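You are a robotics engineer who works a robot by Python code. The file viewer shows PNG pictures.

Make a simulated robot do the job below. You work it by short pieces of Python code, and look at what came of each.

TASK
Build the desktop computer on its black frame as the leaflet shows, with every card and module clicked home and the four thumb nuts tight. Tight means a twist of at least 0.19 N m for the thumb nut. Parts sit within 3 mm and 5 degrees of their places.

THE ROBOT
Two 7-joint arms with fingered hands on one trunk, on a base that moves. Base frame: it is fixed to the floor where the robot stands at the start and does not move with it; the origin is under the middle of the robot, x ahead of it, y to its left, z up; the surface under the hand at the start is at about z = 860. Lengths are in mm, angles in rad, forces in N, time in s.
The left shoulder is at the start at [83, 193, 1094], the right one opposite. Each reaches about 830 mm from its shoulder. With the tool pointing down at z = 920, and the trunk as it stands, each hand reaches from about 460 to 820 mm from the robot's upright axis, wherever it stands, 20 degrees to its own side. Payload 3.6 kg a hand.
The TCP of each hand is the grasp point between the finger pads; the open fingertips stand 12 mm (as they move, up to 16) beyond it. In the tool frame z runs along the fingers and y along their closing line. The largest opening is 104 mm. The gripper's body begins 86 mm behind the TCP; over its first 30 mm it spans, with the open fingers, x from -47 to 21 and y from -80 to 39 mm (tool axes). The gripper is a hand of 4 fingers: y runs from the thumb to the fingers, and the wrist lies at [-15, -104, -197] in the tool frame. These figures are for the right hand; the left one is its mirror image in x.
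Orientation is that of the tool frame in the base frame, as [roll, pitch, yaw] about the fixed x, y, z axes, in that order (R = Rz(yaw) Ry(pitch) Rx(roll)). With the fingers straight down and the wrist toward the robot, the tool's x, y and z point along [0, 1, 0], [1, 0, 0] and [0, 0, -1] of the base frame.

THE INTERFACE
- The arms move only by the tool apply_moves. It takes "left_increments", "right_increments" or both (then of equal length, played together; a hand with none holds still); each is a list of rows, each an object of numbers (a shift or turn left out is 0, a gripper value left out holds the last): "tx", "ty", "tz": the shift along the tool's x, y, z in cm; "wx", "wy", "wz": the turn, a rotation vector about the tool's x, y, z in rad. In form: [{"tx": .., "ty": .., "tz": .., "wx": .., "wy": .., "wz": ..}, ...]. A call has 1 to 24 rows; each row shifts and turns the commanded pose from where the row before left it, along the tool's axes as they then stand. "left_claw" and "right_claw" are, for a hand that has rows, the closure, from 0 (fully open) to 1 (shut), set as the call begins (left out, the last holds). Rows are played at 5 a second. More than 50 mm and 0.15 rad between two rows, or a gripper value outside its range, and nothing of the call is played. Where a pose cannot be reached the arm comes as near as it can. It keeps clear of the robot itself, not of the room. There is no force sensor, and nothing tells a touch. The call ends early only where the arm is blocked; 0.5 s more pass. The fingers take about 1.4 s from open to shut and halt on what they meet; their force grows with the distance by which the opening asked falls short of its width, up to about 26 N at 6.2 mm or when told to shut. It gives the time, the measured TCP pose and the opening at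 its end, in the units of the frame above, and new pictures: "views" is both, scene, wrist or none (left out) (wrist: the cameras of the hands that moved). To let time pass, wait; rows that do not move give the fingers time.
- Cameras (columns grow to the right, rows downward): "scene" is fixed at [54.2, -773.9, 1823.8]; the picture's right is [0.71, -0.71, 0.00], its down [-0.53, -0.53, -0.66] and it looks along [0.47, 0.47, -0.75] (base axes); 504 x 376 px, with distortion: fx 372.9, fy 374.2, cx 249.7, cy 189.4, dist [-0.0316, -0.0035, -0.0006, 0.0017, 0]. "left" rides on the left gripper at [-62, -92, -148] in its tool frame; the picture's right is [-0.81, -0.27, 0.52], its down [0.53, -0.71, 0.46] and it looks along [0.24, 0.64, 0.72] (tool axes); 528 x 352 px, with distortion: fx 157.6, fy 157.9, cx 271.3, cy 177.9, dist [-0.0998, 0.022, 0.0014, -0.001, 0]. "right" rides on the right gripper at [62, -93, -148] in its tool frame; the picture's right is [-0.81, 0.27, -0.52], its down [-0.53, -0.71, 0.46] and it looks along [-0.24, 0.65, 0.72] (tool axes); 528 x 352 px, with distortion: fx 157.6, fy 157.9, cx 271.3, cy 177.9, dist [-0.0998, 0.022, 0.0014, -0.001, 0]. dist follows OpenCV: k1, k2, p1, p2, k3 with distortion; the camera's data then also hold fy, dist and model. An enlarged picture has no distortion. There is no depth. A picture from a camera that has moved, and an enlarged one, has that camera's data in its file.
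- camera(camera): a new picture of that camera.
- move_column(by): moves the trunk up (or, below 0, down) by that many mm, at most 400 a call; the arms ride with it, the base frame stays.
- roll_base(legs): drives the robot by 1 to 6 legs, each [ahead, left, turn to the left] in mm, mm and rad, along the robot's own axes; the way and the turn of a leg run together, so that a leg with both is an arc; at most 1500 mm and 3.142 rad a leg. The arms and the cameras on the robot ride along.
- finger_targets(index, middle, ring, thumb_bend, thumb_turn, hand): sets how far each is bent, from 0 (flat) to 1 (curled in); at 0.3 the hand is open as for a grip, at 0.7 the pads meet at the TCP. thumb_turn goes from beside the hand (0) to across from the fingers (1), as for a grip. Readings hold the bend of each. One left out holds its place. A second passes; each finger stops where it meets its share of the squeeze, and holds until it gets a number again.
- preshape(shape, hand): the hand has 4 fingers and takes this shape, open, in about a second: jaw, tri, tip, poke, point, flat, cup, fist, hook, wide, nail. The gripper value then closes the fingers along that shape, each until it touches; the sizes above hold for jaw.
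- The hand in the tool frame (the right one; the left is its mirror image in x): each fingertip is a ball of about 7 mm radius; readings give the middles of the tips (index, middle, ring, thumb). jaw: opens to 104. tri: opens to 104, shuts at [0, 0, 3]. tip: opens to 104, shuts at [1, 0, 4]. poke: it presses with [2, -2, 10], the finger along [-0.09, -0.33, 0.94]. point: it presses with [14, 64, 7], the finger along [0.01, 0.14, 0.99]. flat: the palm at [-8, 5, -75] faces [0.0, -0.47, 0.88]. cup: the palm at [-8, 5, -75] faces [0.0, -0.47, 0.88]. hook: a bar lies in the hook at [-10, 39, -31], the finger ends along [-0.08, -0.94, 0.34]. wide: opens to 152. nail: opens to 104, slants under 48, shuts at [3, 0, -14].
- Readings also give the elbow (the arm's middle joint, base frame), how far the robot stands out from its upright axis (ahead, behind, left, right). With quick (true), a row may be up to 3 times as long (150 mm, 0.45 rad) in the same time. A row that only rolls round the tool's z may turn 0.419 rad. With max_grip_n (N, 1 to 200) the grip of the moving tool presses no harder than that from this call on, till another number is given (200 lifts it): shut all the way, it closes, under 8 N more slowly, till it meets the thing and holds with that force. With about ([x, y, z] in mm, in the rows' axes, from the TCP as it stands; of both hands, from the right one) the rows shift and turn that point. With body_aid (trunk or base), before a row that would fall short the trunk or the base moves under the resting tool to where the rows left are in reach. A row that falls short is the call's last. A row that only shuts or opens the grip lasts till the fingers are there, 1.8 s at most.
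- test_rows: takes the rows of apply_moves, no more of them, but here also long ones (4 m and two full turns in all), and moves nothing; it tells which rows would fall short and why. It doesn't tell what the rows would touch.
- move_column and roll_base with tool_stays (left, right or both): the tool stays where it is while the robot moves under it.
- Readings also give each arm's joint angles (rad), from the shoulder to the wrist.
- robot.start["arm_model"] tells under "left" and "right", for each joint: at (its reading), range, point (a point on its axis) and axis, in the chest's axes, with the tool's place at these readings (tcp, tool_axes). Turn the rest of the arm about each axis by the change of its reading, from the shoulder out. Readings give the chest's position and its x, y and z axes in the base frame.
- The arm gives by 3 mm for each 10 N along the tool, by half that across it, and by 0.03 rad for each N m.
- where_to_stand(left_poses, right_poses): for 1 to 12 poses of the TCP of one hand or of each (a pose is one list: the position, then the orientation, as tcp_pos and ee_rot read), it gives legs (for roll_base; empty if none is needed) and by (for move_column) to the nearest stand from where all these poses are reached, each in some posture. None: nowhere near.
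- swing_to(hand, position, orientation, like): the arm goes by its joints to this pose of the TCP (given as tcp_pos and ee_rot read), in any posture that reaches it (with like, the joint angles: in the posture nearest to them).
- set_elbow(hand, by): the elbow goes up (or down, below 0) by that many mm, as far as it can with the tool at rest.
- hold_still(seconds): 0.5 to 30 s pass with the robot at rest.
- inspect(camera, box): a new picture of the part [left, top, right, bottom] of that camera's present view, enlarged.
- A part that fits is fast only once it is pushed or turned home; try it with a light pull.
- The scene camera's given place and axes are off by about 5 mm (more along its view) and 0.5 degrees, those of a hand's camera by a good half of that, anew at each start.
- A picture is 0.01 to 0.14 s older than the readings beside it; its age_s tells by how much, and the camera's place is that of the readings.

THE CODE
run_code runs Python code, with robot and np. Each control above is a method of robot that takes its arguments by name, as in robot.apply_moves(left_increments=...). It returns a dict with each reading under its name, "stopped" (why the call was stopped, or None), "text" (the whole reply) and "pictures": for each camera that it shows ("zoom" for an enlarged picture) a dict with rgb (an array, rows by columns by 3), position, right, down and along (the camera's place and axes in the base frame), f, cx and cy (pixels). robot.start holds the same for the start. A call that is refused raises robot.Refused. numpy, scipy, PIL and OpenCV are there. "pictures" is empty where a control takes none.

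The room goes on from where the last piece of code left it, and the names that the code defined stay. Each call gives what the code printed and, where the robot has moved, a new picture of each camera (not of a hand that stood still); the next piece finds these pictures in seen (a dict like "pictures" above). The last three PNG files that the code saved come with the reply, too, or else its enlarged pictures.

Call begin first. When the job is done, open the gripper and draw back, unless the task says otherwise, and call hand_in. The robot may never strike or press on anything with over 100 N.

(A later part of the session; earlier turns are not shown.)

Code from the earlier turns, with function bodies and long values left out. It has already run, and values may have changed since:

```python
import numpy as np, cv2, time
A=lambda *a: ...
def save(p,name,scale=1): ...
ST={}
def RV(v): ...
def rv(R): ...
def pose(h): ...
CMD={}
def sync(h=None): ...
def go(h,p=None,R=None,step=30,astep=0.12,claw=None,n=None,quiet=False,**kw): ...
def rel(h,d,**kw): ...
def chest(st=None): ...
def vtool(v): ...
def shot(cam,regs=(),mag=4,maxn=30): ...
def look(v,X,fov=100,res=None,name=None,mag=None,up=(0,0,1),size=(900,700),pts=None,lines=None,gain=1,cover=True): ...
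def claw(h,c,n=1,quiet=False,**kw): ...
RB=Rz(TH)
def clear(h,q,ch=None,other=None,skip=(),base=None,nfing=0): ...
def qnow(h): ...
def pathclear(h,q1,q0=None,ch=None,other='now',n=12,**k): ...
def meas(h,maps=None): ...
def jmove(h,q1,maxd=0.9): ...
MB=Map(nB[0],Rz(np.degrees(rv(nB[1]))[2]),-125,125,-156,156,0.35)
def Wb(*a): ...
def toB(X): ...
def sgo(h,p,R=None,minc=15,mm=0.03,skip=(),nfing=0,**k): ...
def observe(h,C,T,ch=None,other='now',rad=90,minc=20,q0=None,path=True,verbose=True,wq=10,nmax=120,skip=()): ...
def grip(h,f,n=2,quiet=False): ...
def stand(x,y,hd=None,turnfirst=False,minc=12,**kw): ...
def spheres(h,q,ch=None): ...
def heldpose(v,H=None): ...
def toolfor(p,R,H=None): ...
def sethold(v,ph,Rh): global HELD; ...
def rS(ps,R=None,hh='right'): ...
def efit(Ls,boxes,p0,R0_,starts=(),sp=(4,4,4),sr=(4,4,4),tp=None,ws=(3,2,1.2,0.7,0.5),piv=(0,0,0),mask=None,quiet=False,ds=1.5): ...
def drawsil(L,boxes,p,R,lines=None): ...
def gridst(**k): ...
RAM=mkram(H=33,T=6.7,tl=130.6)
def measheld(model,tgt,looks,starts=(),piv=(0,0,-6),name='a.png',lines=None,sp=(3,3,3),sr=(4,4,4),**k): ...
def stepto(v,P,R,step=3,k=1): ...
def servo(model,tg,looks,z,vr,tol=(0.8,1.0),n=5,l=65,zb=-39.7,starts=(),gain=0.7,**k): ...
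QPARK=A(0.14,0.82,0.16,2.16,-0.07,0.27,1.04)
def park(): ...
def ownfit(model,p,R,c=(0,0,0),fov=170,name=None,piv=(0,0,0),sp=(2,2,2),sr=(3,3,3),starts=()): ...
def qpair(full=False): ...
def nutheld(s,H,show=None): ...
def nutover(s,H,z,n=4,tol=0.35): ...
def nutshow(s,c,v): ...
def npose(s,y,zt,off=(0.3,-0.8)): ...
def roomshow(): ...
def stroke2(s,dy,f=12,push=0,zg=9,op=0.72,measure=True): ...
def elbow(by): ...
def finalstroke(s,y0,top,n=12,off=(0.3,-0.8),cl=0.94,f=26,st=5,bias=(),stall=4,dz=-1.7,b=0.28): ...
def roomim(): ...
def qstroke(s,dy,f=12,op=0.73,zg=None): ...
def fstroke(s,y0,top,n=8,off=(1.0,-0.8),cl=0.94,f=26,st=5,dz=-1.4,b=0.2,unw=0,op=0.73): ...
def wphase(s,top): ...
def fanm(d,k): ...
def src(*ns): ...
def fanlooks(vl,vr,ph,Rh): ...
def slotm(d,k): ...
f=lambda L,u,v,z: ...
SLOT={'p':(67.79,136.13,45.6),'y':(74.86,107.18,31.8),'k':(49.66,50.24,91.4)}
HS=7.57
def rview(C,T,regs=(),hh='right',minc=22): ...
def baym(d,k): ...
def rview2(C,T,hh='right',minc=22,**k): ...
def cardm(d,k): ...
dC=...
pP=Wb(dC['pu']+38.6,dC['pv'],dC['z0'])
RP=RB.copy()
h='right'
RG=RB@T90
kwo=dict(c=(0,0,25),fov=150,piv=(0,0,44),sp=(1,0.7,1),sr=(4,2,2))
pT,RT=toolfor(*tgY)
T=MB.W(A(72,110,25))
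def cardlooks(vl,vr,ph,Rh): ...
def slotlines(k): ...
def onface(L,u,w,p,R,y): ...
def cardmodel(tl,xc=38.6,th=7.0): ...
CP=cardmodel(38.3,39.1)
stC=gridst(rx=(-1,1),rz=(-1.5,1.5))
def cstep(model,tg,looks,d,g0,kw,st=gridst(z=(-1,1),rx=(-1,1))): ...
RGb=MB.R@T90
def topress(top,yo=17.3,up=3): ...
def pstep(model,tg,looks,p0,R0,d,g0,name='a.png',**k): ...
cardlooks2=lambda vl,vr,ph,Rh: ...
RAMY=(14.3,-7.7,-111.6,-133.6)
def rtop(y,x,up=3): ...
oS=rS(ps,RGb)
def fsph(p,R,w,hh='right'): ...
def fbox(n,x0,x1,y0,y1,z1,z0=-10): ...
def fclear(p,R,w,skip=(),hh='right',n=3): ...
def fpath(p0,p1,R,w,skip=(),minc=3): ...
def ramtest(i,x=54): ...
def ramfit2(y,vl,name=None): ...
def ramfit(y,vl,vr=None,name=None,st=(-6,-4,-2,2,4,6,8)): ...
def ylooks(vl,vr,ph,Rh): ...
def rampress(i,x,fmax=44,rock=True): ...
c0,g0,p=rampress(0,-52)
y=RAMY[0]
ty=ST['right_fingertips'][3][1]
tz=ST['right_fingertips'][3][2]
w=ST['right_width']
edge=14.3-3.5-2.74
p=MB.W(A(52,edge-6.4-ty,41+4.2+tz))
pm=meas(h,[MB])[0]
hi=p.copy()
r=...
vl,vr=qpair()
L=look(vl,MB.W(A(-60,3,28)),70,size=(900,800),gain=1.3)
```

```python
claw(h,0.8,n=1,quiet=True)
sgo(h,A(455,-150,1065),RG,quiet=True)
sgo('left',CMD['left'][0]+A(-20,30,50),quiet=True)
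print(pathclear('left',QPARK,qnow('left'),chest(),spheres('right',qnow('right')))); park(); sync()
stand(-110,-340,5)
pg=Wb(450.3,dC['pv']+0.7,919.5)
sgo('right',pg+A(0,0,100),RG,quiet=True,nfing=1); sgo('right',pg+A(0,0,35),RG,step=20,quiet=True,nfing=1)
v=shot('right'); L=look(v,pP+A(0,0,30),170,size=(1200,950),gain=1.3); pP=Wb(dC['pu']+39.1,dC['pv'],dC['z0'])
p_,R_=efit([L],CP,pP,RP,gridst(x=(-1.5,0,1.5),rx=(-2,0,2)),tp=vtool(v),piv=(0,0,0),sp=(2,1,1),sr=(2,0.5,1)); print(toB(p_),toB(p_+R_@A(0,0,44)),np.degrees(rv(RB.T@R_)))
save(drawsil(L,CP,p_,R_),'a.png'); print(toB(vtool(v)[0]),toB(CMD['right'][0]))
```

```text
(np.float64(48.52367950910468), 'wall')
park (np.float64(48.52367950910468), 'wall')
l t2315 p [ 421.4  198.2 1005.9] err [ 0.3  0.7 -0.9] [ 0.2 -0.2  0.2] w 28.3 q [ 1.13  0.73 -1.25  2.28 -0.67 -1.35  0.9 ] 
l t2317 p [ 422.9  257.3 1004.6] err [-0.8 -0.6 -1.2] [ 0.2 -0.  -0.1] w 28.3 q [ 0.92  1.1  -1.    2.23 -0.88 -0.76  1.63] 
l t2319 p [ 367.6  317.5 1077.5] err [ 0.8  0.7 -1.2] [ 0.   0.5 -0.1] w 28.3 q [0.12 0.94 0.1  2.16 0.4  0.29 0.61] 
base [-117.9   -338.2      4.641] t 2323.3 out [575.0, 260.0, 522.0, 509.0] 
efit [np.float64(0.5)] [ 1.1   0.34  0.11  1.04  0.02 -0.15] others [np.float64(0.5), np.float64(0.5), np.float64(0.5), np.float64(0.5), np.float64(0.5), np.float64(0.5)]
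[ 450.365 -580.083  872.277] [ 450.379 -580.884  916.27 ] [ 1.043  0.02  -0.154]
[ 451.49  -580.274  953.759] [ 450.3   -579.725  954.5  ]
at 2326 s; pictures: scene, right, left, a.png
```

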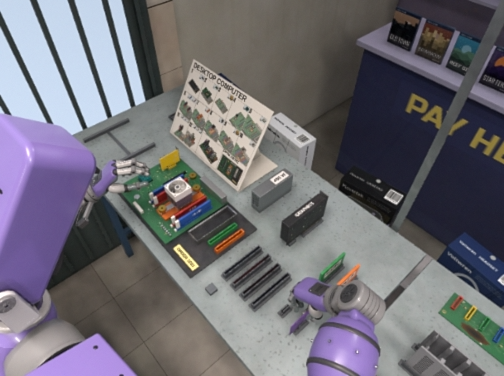

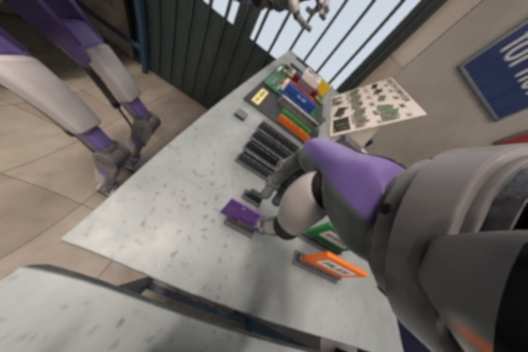

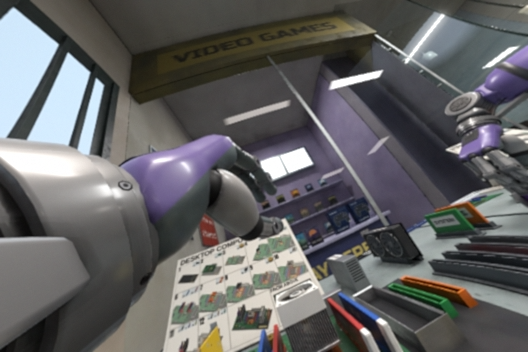

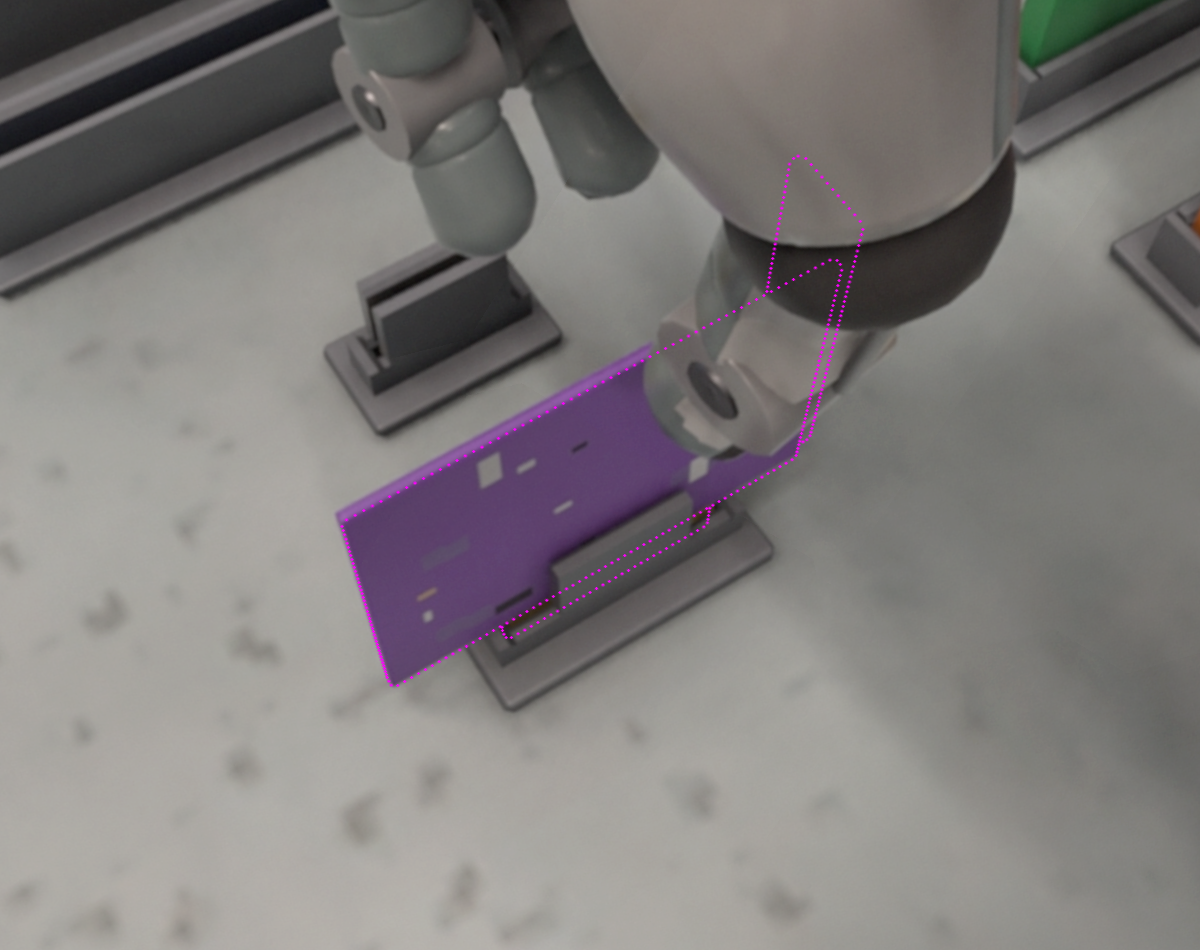

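```python
pg=Wb(451.5,-579.0,919.3)
go('right',CMD['right'][0]+pg-vtool(v)[0],step=9,quiet=True)
v=shot('right'); print(toB(vtool(v)[0]),np.degrees(rv(vtool(v)[1]@RG.T)))
grip('right',8,n=3)
v=shot('right'); sethold(v,Wb(450.3,-580.1,872.2),RB@RV(A(np.radians(-1),0,0)))
rel('right',(0,0,9),step=3,quiet=True); rel('right',(0,0,24),step=6,quiet=True)
p_,R_,v=ownfit(CP,*heldpose(shot('right')),starts=gridst(rx=(-3,3),y=(0,0.6)),name='a.png',**kwo)
```

```text
[ 450.593 -577.983  919.063] [ 0.015 -0.126  0.124]
right claw 1.0 w 0.2 [[10.0, 5.0, 3.8], [-8.8, 5.5, 4.0], [-24.7, -6.7, -63.1], [-0.1, -7.7, 3.7]] [0.7, 0.7, 1.0, 0.71, 1.0] 
t2332 in tool [ 0.35 -1.5   3.04] rot in bench [-3.98  0.73  0.19] w 0.2 [[10.0, 5.0, 3.8], [-8.8, 5.5, 4.0], [-0.1, -7.7, 3.7]]
at 2332 s; pictures: scene, right, a.png
```

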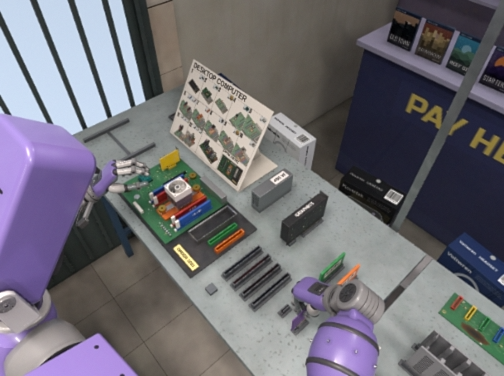

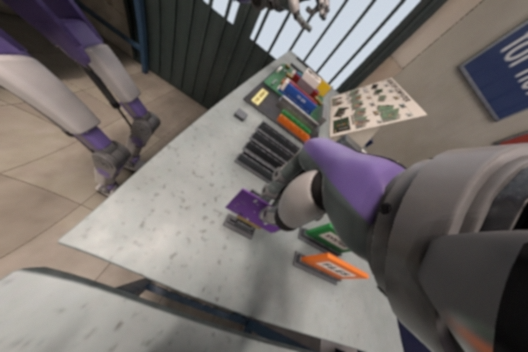

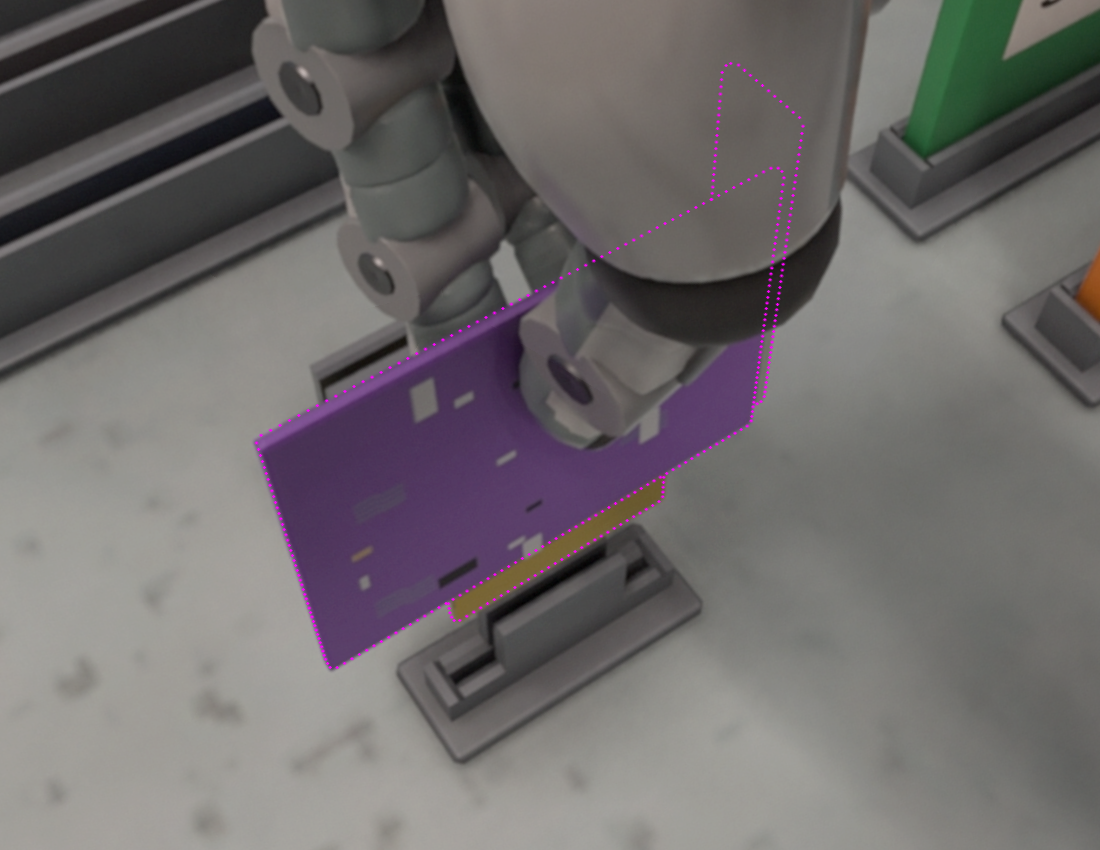

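```python
sgo('right',CMD['right'][0]+A(0,0,120),step=15,quiet=True,nfing=1)
stand(-90,75,6)
tgP=(MB.W(A(SLOT['p'][0],SLOT['p'][1],HS)),MB.R)
p_,R_,v=ownfit(CP,*heldpose(shot('right')),starts=gridst(rx=(-2,2)),**kwo)
pT,RT=toolfor(*tgP); print(fclear(pT,RT,0,n=4),fclear(pT,RT,12,n=4))
sgo('right',pT+A(0,0,135),RT,step=20,quiet=True,nfing=1)
sgo('right',pT+A(0,0,75),RT,step=16,quiet=True,nfing=1); print(qnow('right').round(2))
oS=rS([pT+A(0,0,130),pT+A(0,0,60),pT],RT); T=MB.W(A(68,136,25))
o=observe('left',MB.W(A(-75,212,85)),T,other=oS,minc=26)
```

```text
Traceback (most recent call last):
  File "code375", line 2, in <module>
    stand(-90,75,6)
    ~~~~~^^^^^^^^^^
RuntimeError: stand: clearance -3 wall left
at 2334 s; pictures: scene, right
```

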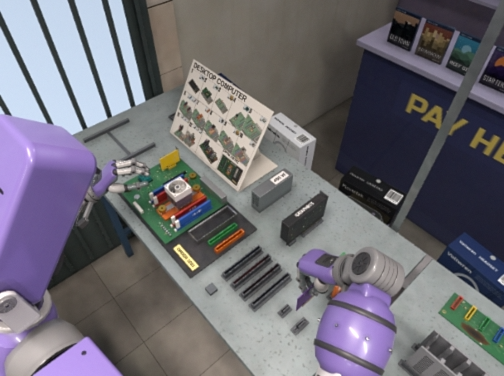

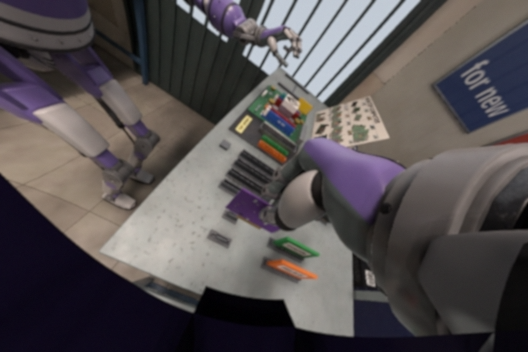

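```python
print(qnow('right').round(2),pose('right')[0],CMD['right'][0],ST['right_fingertips'],ST.get('right_elbow'))
print(clear('right',qnow('right')))
v=shot('scene'); L=look(v,pose('right')[0]+A(0,-80,130),520,size=(1000,800)); save(L.im,'a.png')
print([ (j['range']) for j in robot.start['arm_model']['right']['joints']] if 'joints' in robot.start['arm_model']['right'] else robot.start['arm_model']['right'].keys())
```

```text
[ 1.79  1.07 -0.99  1.38  1.97 -1.62 -1.06] [ 413.7 -605.  1071.2] [ 413.311 -605.441 1073.041] [[10.0, 5.0, 3.8], [-8.8, 5.5, 4.0], [-25.5, -3.5, -65.9], [-0.1, -7.7, 3.7]] [152.9, -774.5, 1171.6]
(np.float64(124.6115016522468), 'cards')
dict_keys(['at', 'range', 'point', 'axis', 'slides', 'tcp', 'tool_axes'])
at 2334 s; pictures: a.png
```

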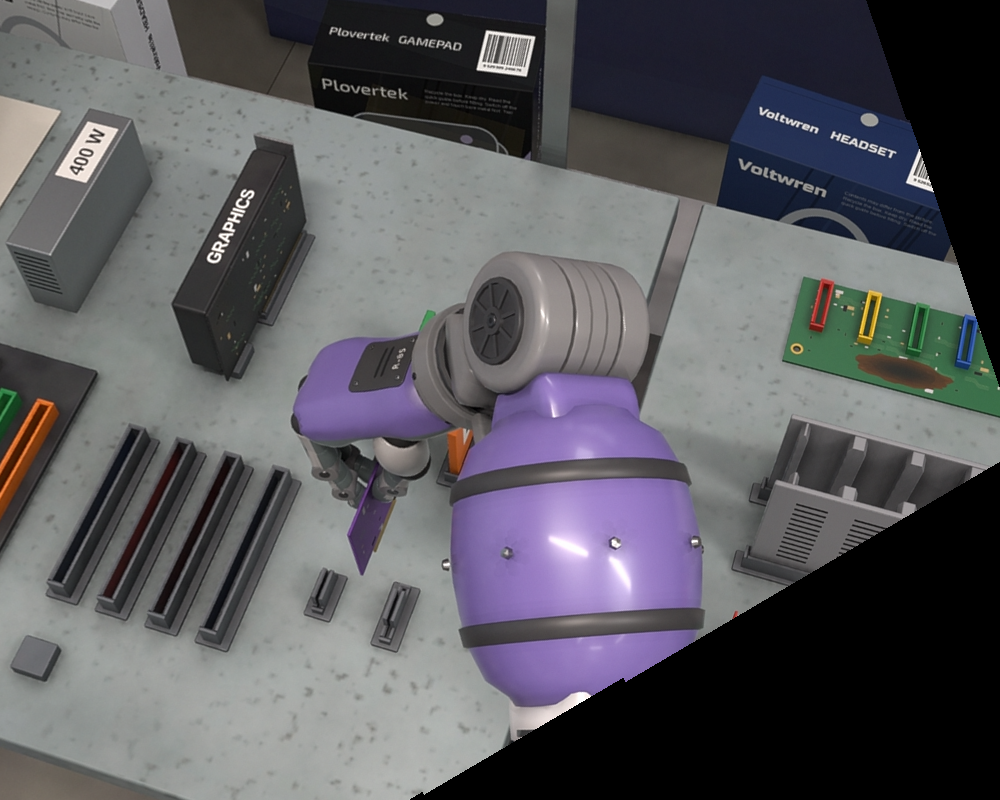

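```python
sgo('right',A(430,-545,1060),step=15,quiet=True,nfing=1); print(qnow('right').round(2))
stand(-90,50,6)
tgP=(MB.W(A(SLOT['p'][0],SLOT['p'][1],HS)),MB.R)
p_,R_,v=ownfit(CP,*heldpose(shot('right')),starts=gridst(rx=(-2,2)),name='a.png',**kwo)
pT,RT=toolfor(*tgP); print(fclear(pT,RT,0,n=4),fclear(pT,RT,12,n=4))
sgo('right',pT+A(0,0,130),RT,step=20,quiet=True,nfing=1)
sgo('right',pT+A(0,0,75),RT,step=16,quiet=True,nfing=1); print(qnow('right').round(2))
oS=rS([pT+A(0,0,130),pT+A(0,0,60),pT],RT); T=MB.W(A(68,136,25))
o=observe('left',MB.W(A(-80,210,85)),T,other=oS,minc=26)
```

```text
[ 1.79  0.96 -1.03  1.41  1.92 -1.54 -0.96]
base [-91.6    51.3     6.016] t 2339.8 out [581.0, 260.0, 521.0, 505.0] 
t2340 in tool [ 0.43 -1.53  3.07] rot in bench [-4.85  1.94  1.26] w 0.6 [[9.2, 4.8, 3.7], [-8.8, 5.5, 4.0], [-0.1, -7.8, 2.3]]
[(4.2, 'ycard'), (22.7, 'yport'), (26.1, 'ybr'), (72.4, 'sink')] [(-0.8, 'ycard'), (20.9, 'yport'), (26.1, 'ybr'), (73.7, 'sink')]
[ 1.79  0.36 -1.13  1.1   1.69 -1.23 -0.79]
1770 cands
sc6 q [ 0.89  0.49 -0.6   1.7  -0.44 -0.4   0.88] tcp [560. 233. 965.] z [ 0.82 -0.02 -0.57] cam [378. 196. 965.] clr 30 low path 24 low m0.81
sc8 q [ 0.91  0.45 -0.59  1.77 -0.28 -0.61  0.36] tcp [557. 246. 970.] z [ 0.78  0.24 -0.58] cam [378. 196. 965.] clr 28 other path 28 other m0.74
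sc25 q [ 0.86  0.47 -0.49  1.72 -0.21 -0.39  0.7 ] tcp [560. 252. 976.] z [ 0.81 -0.06 -0.59] cam [378. 214. 983.] clr 41 low path 30 wall m0.79
at 2344 s; pictures: scene, right, left, a.png
```

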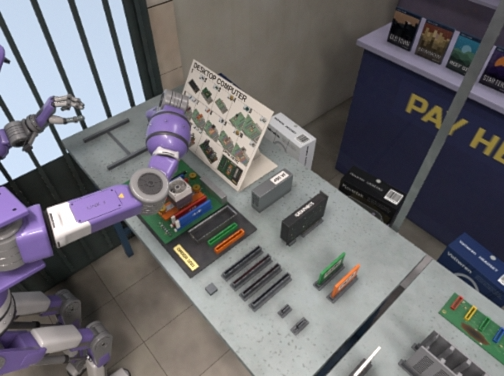

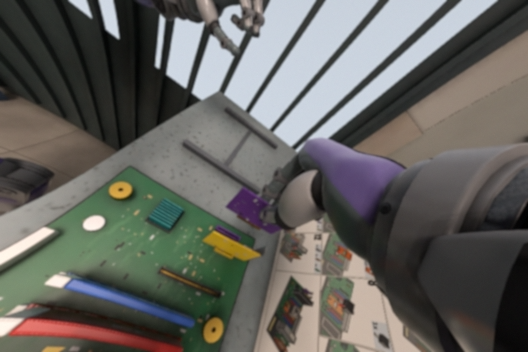

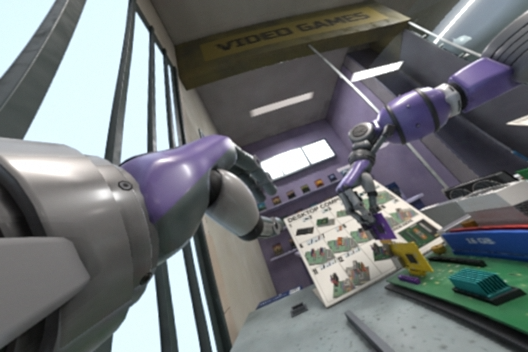

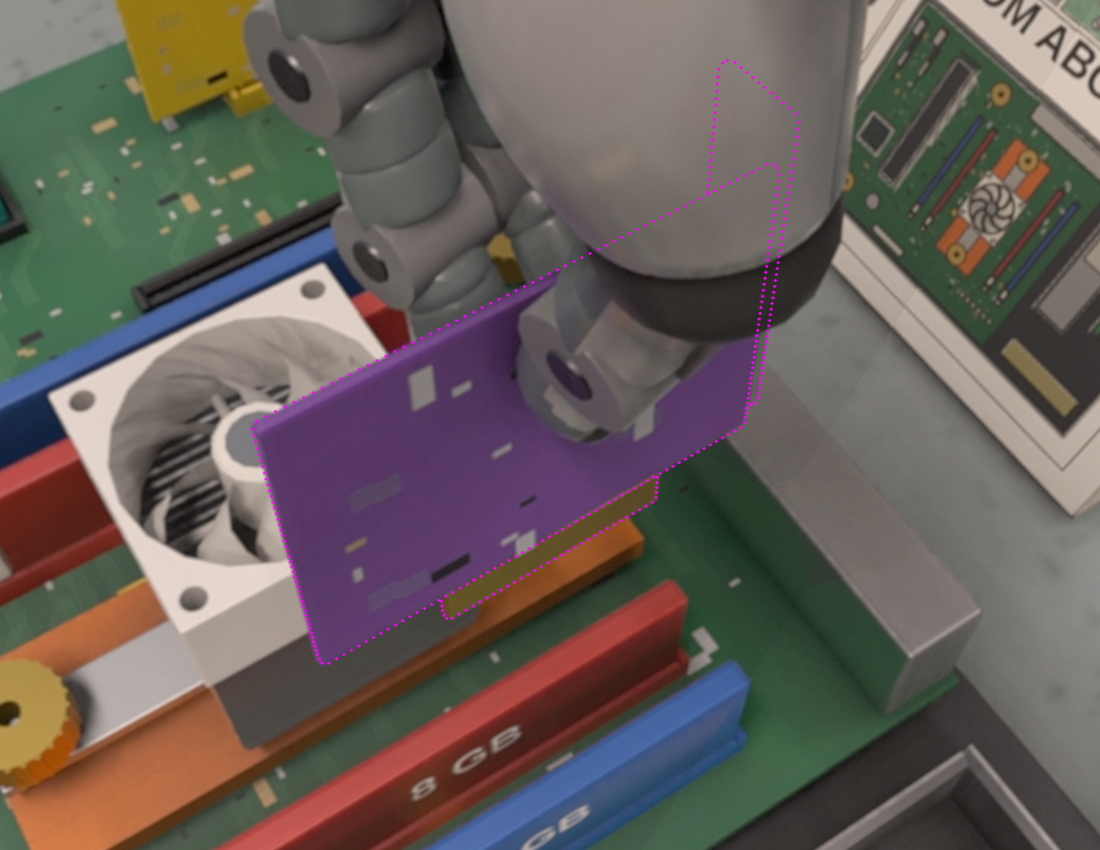

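```python
assert o[0][6][0]>20
print(jmove('left',o[0][1])); sync()
kwC=dict(piv=(0,0,44),sp=(2,2,2),sr=(2.5,2.5,2.5),lines=slotlines('p'))
vl,vr=qpair(full=True); stepto(vr,tgP[0]+A(0,0,24),tgP[1],step=10)
p_,R_,vr,Ls=measheld(CP,tgP,cardlooks,gridst(rx=(-1.5,1.5),rz=(-1.5,1.5)),quiet=True,**kwC)
stepto(vr,tgP[0]+A(0,0,13),tgP[1],step=6)
p_,R_,vr,Ls=measheld(CP,tgP,cardlooks,stC,quiet=True,**kwC)
print([onface(Ls[0],*q,p_,R_,0.8) for q in []])
```

```text
l t2346 p [560.2 233.4 965.6] err [0.4 0.  0.8] [ 0.1 -0.1  0.1] w 28.3 q [ 0.88  0.47 -0.58  1.7  -0.42 -0.39  0.84] 
True
  off [-0.15  1.43 22.84] rot [0.34 1.18 0.36] give [ 1.39  1.41 -1.09] w 0.0 t2348
  off [ 0.5   0.07 13.01] rot [-0.37 -0.29  0.  ] give [ 1.73  1.72 -1.03] w 0.0 t2349
[]
at 2349 s; pictures: scene, right, left, a.png
```

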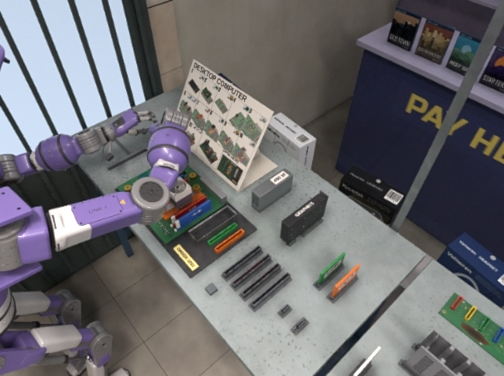

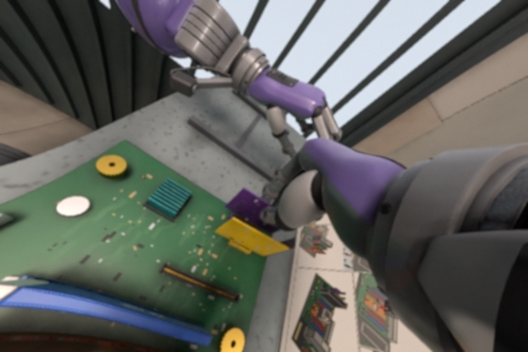

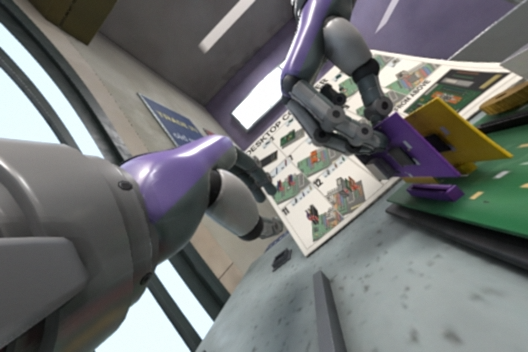

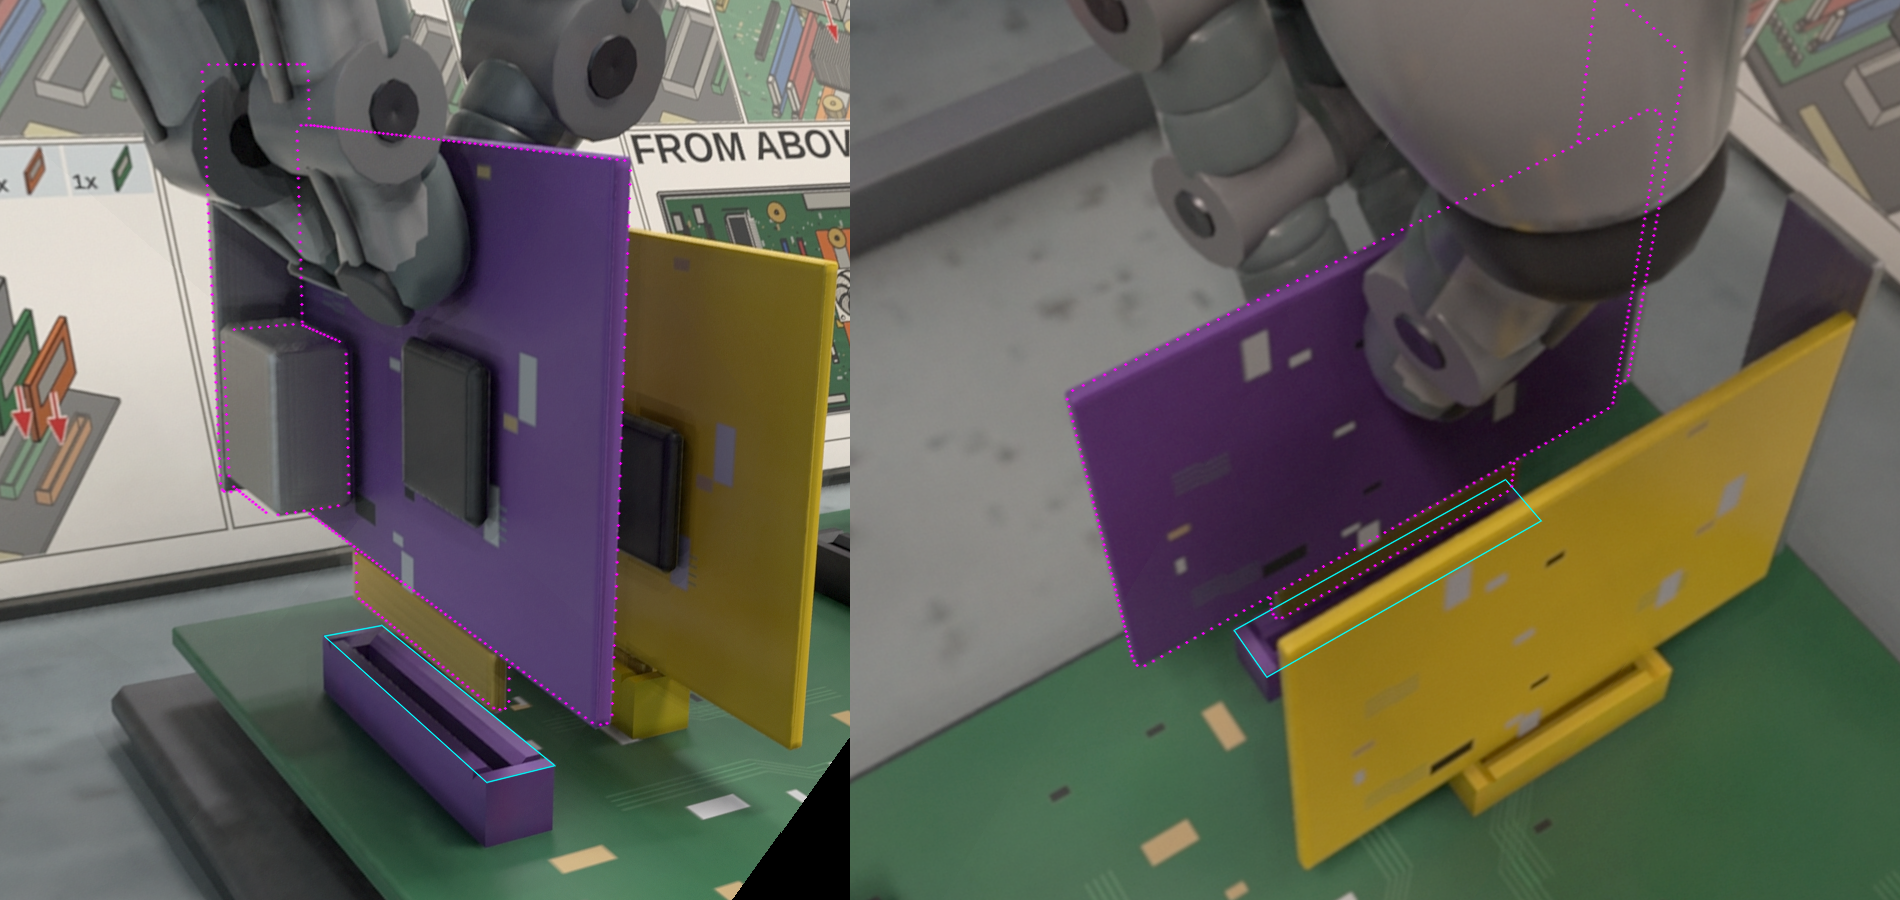

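```python
ok,vr=servo(CP,tgP,cardlooks,8.8,vr,tol=(0.55,0.6),n=4,l=19,zb=-7,starts=stC,**kwC); print(ok)
g0=vtool(vr)[0]-CMD[h][0]
if ok:
    for d in [(0,0,-3),(0,0,-2),(0,0,-2),(0,-0.1,-1.5)]:
        p_,R_,vr,Ls,F=cstep(CP,tgP,cardlooks,d,g0,kwC)
        if F>7: break
```

```text
off [-0.68  0.78  8.17] rot [0.24 0.29 0.02] give [ 1.32  2.17 -1.44] w 0.0 t2349
   ends [[-0.69, 0.8, 8.26], [-0.74, 0.8, 8.09]]
  off [-0.76  0.92  8.34] rot [0.24 0.25 0.  ] give [ 1.01  2.71 -1.77] w 0.0 t2350
   ends [[-0.77, 0.95, 8.42], [-0.82, 0.93, 8.27]]
  off [ 0.79 -0.05  9.19] rot [-0.19 -0.62 -0.75] give [ 1.46  2.4  -1.11] w 0.0 t2350
   ends [[0.9, 0.18, 8.98], [0.84, -0.34, 9.41]]
  off [ 0.91 -0.86  8.67] rot [-0.46 -1.44 -1.17] give [ 1.08  1.73 -1.06] w 0.0 t2351
   ends [[1.12, -0.53, 8.18], [1.04, -1.33, 9.16]]
False
at 2351 s; pictures: scene, right, a.png
```

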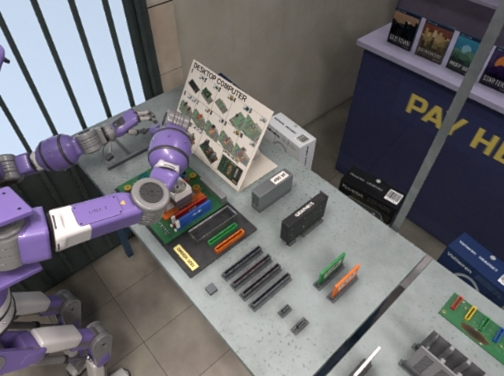

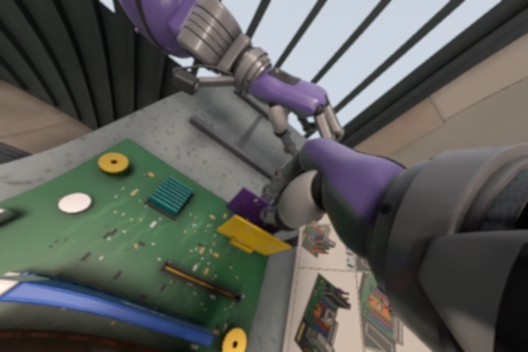

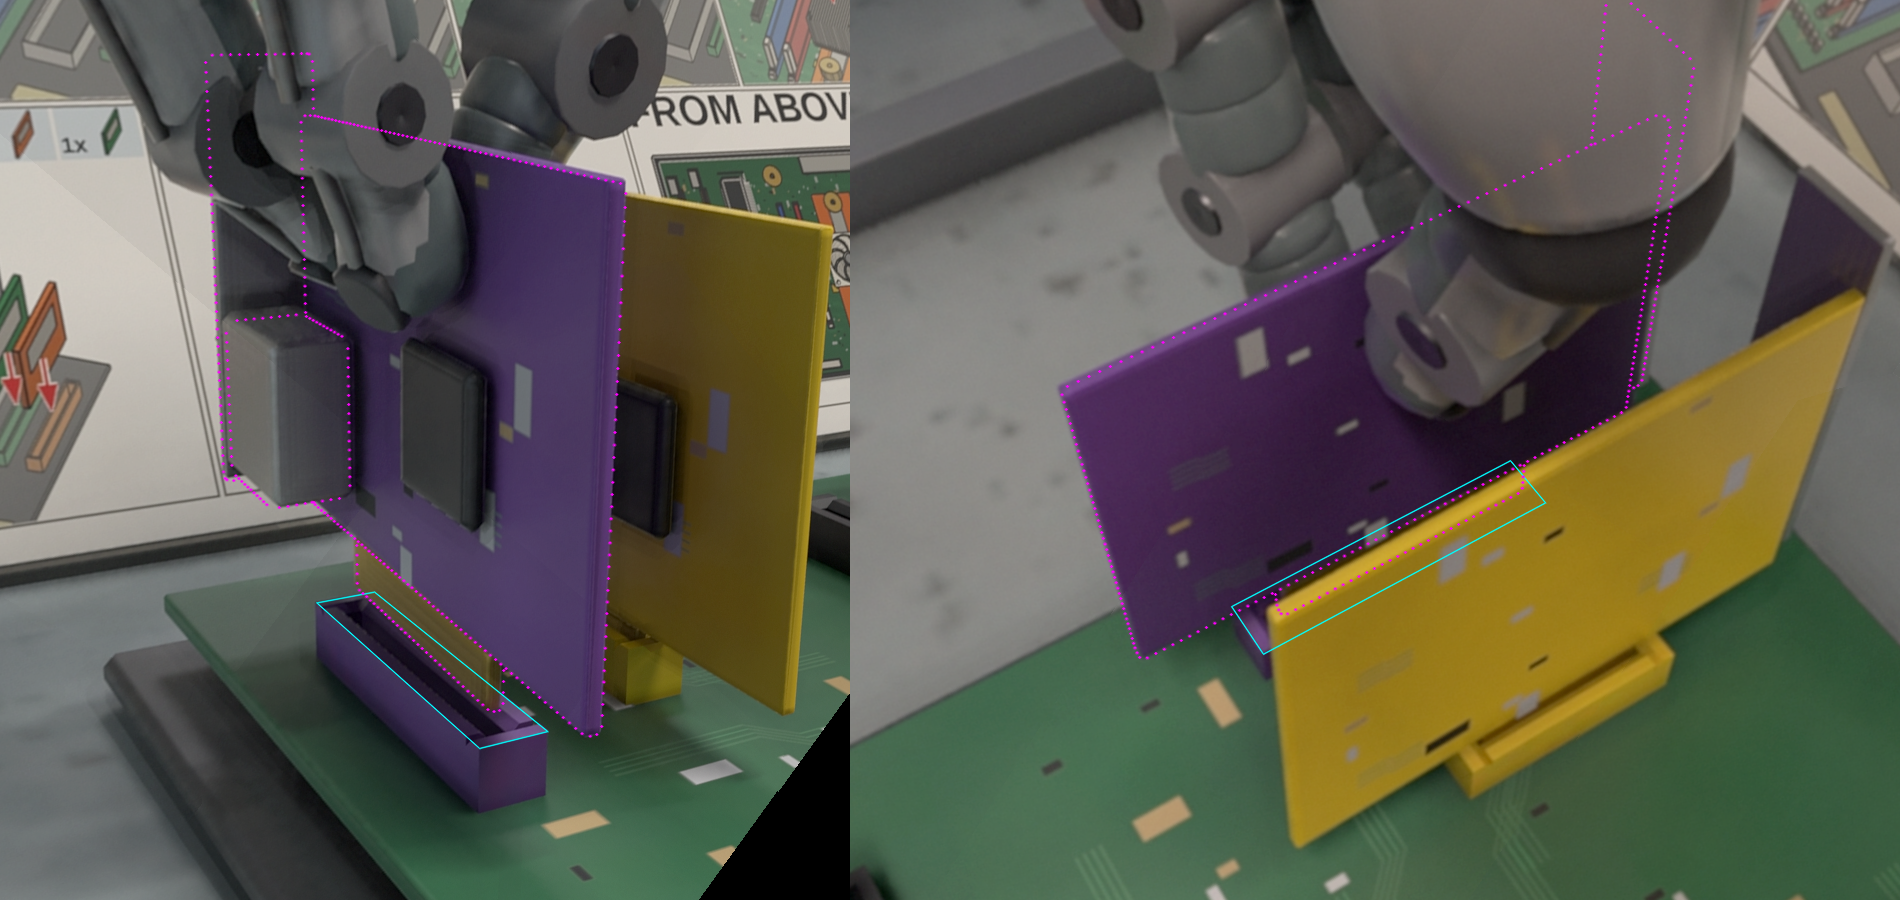

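```python
ok,vr=servo(CP,tgP,cardlooks,8.6,vr,tol=(0.8,0.9),n=4,l=19,zb=-7,starts=stC,gain=0.6,**kwC); print(ok)
g0=vtool(vr)[0]-CMD[h][0]
if ok:
    for d in [(0,0,-3),(0,0,-2),(0,0,-2),(0,-0.1,-1.5)]:
        p_,R_,vr,Ls,F=cstep(CP,tgP,cardlooks,d,g0,kwC)
        if F>7: break
```

```text
off [ 0.44 -0.18  9.67] rot [-0.56 -0.25 -0.33] give [ 1.52  2.07 -0.24] w 0.0 t2352
   ends [[0.49, -0.13, 9.57], [0.43, -0.38, 9.77]]
True
  off [-0.35  0.06  6.76] rot [-0.63  0.39 -0.95] give [ 1.26  2.18 -0.45] w 0.0 t2352
    F [-0.9  0.4 -0.7] grip z 47.4 [[8.9, 4.7, 3.8], [-8.7, 4.3, 3.3], [0.3, -5.8, 1.5]]
  off [-0.77  0.22  5.17] rot [-0.19  1.    0.5 ] give [ 1.31  2.29 -0.64] w 0.0 t2353
    F [-0.7  0.7 -1.4] grip z 46.8 [[9.7, 4.8, 3.3], [-8.7, 4.3, 3.3], [0.3, -5.8, 1.5]]
  off [-1.13 -0.1   2.93] rot [0.38 0.74 0.57] give [ 0.6   1.6  -0.87] w 0.0 t2353
    F [-3.1 -1.6 -2.1] grip z 46.8 [[9.7, 4.8, 3.3], [-8.7, 4.3, 3.3], [0.3, -5.8, 1.5]]
  off [-0.66  0.28  1.84] rot [0.4  1.6  0.63] give [ 1.95  1.99 -0.54] w 0.0 t2354
    F [ 1.4 -0.3 -1. ] grip z 46.7 [[9.7, 4.8, 3.3], [-8.7, 4.3, 3.3], [0.3, -5.8, 1.5]]
at 2354 s; pictures: scene, right, a.png
```

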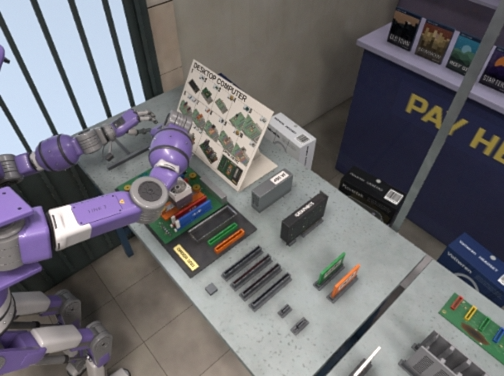

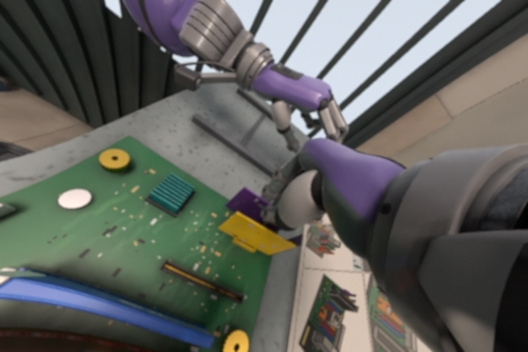

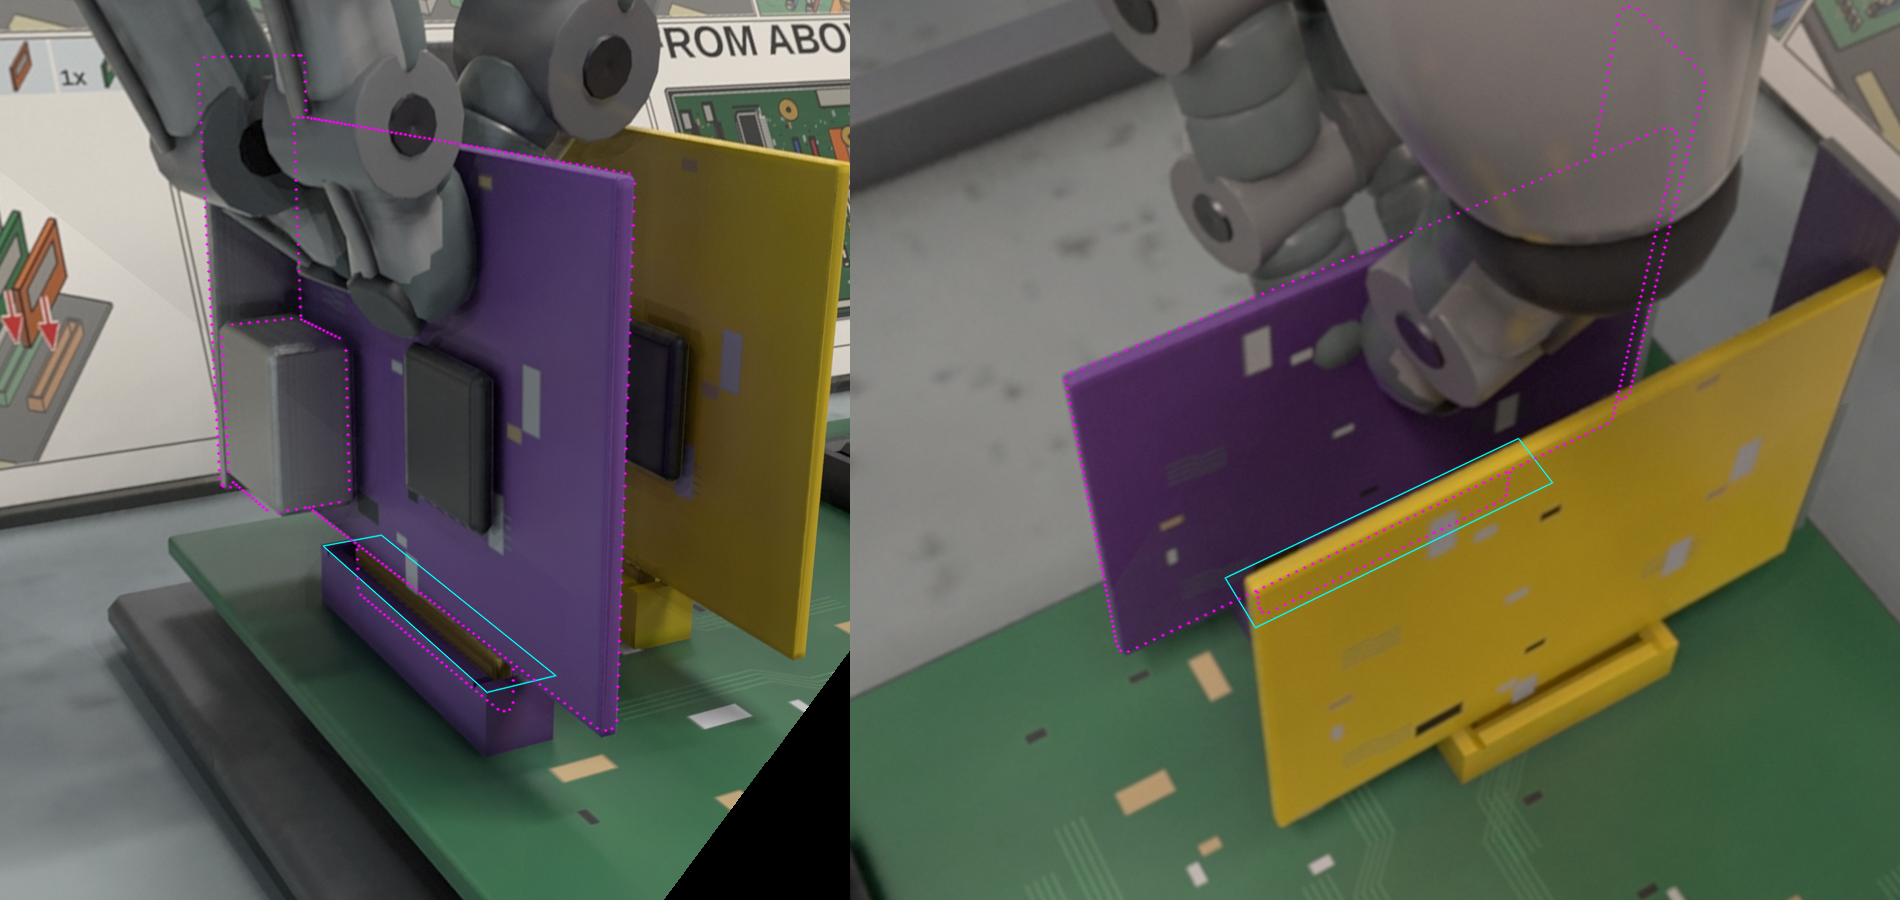

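```python
for d in [(0,-0.1,-1.2),(0,-0.2,-1.3),(0,-0.3,-1.5),(0,-0.3,-1.5),(0,-0.3,-1.5)]:
    p_,R_,vr,Ls,F=cstep(CP,tgP,cardlooks,d,g0,kwC)
    if F>15: break
```

```text
off [-0.74  0.24  1.35] rot [1.1  0.63 0.6 ] give [ 1.1   1.57 -0.03] w 0.0 t2354
    F [-1.4 -1.7  0.7] grip z 46.5 [[9.7, 4.8, 3.3], [-8.7, 4.3, 3.3], [0.3, -5.8, 1.5]]
  off [-1.17  0.61  1.37] rot [0.63 0.49 0.59] give [0.84 2.26 0.96] w 0.0 t2355
    F [-2.3  0.7  4. ] grip z 46.2 [[9.7, 4.8, 3.3], [-8.7, 4.3, 3.3], [0.3, -5.8, 1.5]]
  off [-0.98  0.5   1.06] rot [ 0.24 -0.01  0.63] give [0.86 2.64 2.22] w 0.0 t2355
    F [-2.2  1.9  8.2] grip z 46.2 [[9.7, 4.8, 3.3], [-8.7, 4.3, 3.3], [0.3, -5.8, 1.5]]
  off [-1.05  0.54  1.5 ] rot [0.57 0.3  0.66] give [0.73 2.82 3.32] w 0.0 t2356
    F [-2.7  2.5 11.8] grip z 45.4 [[9.7, 4.8, 3.3], [-8.7, 4.3, 3.3], [0.2, -5.1, 1.6]]
  off [-1.09  0.54  1.36] rot [0.56 0.44 0.64] give [0.71 3.04 4.15] w 0.0 t2356
    F [-2.7  3.3 14.6] grip z 44.9 [[9.7, 4.8, 3.3], [-8.7, 4.3, 3.3], [0.2, -5.1, 1.6]]
at 2356 s; pictures: scene, a.png
```

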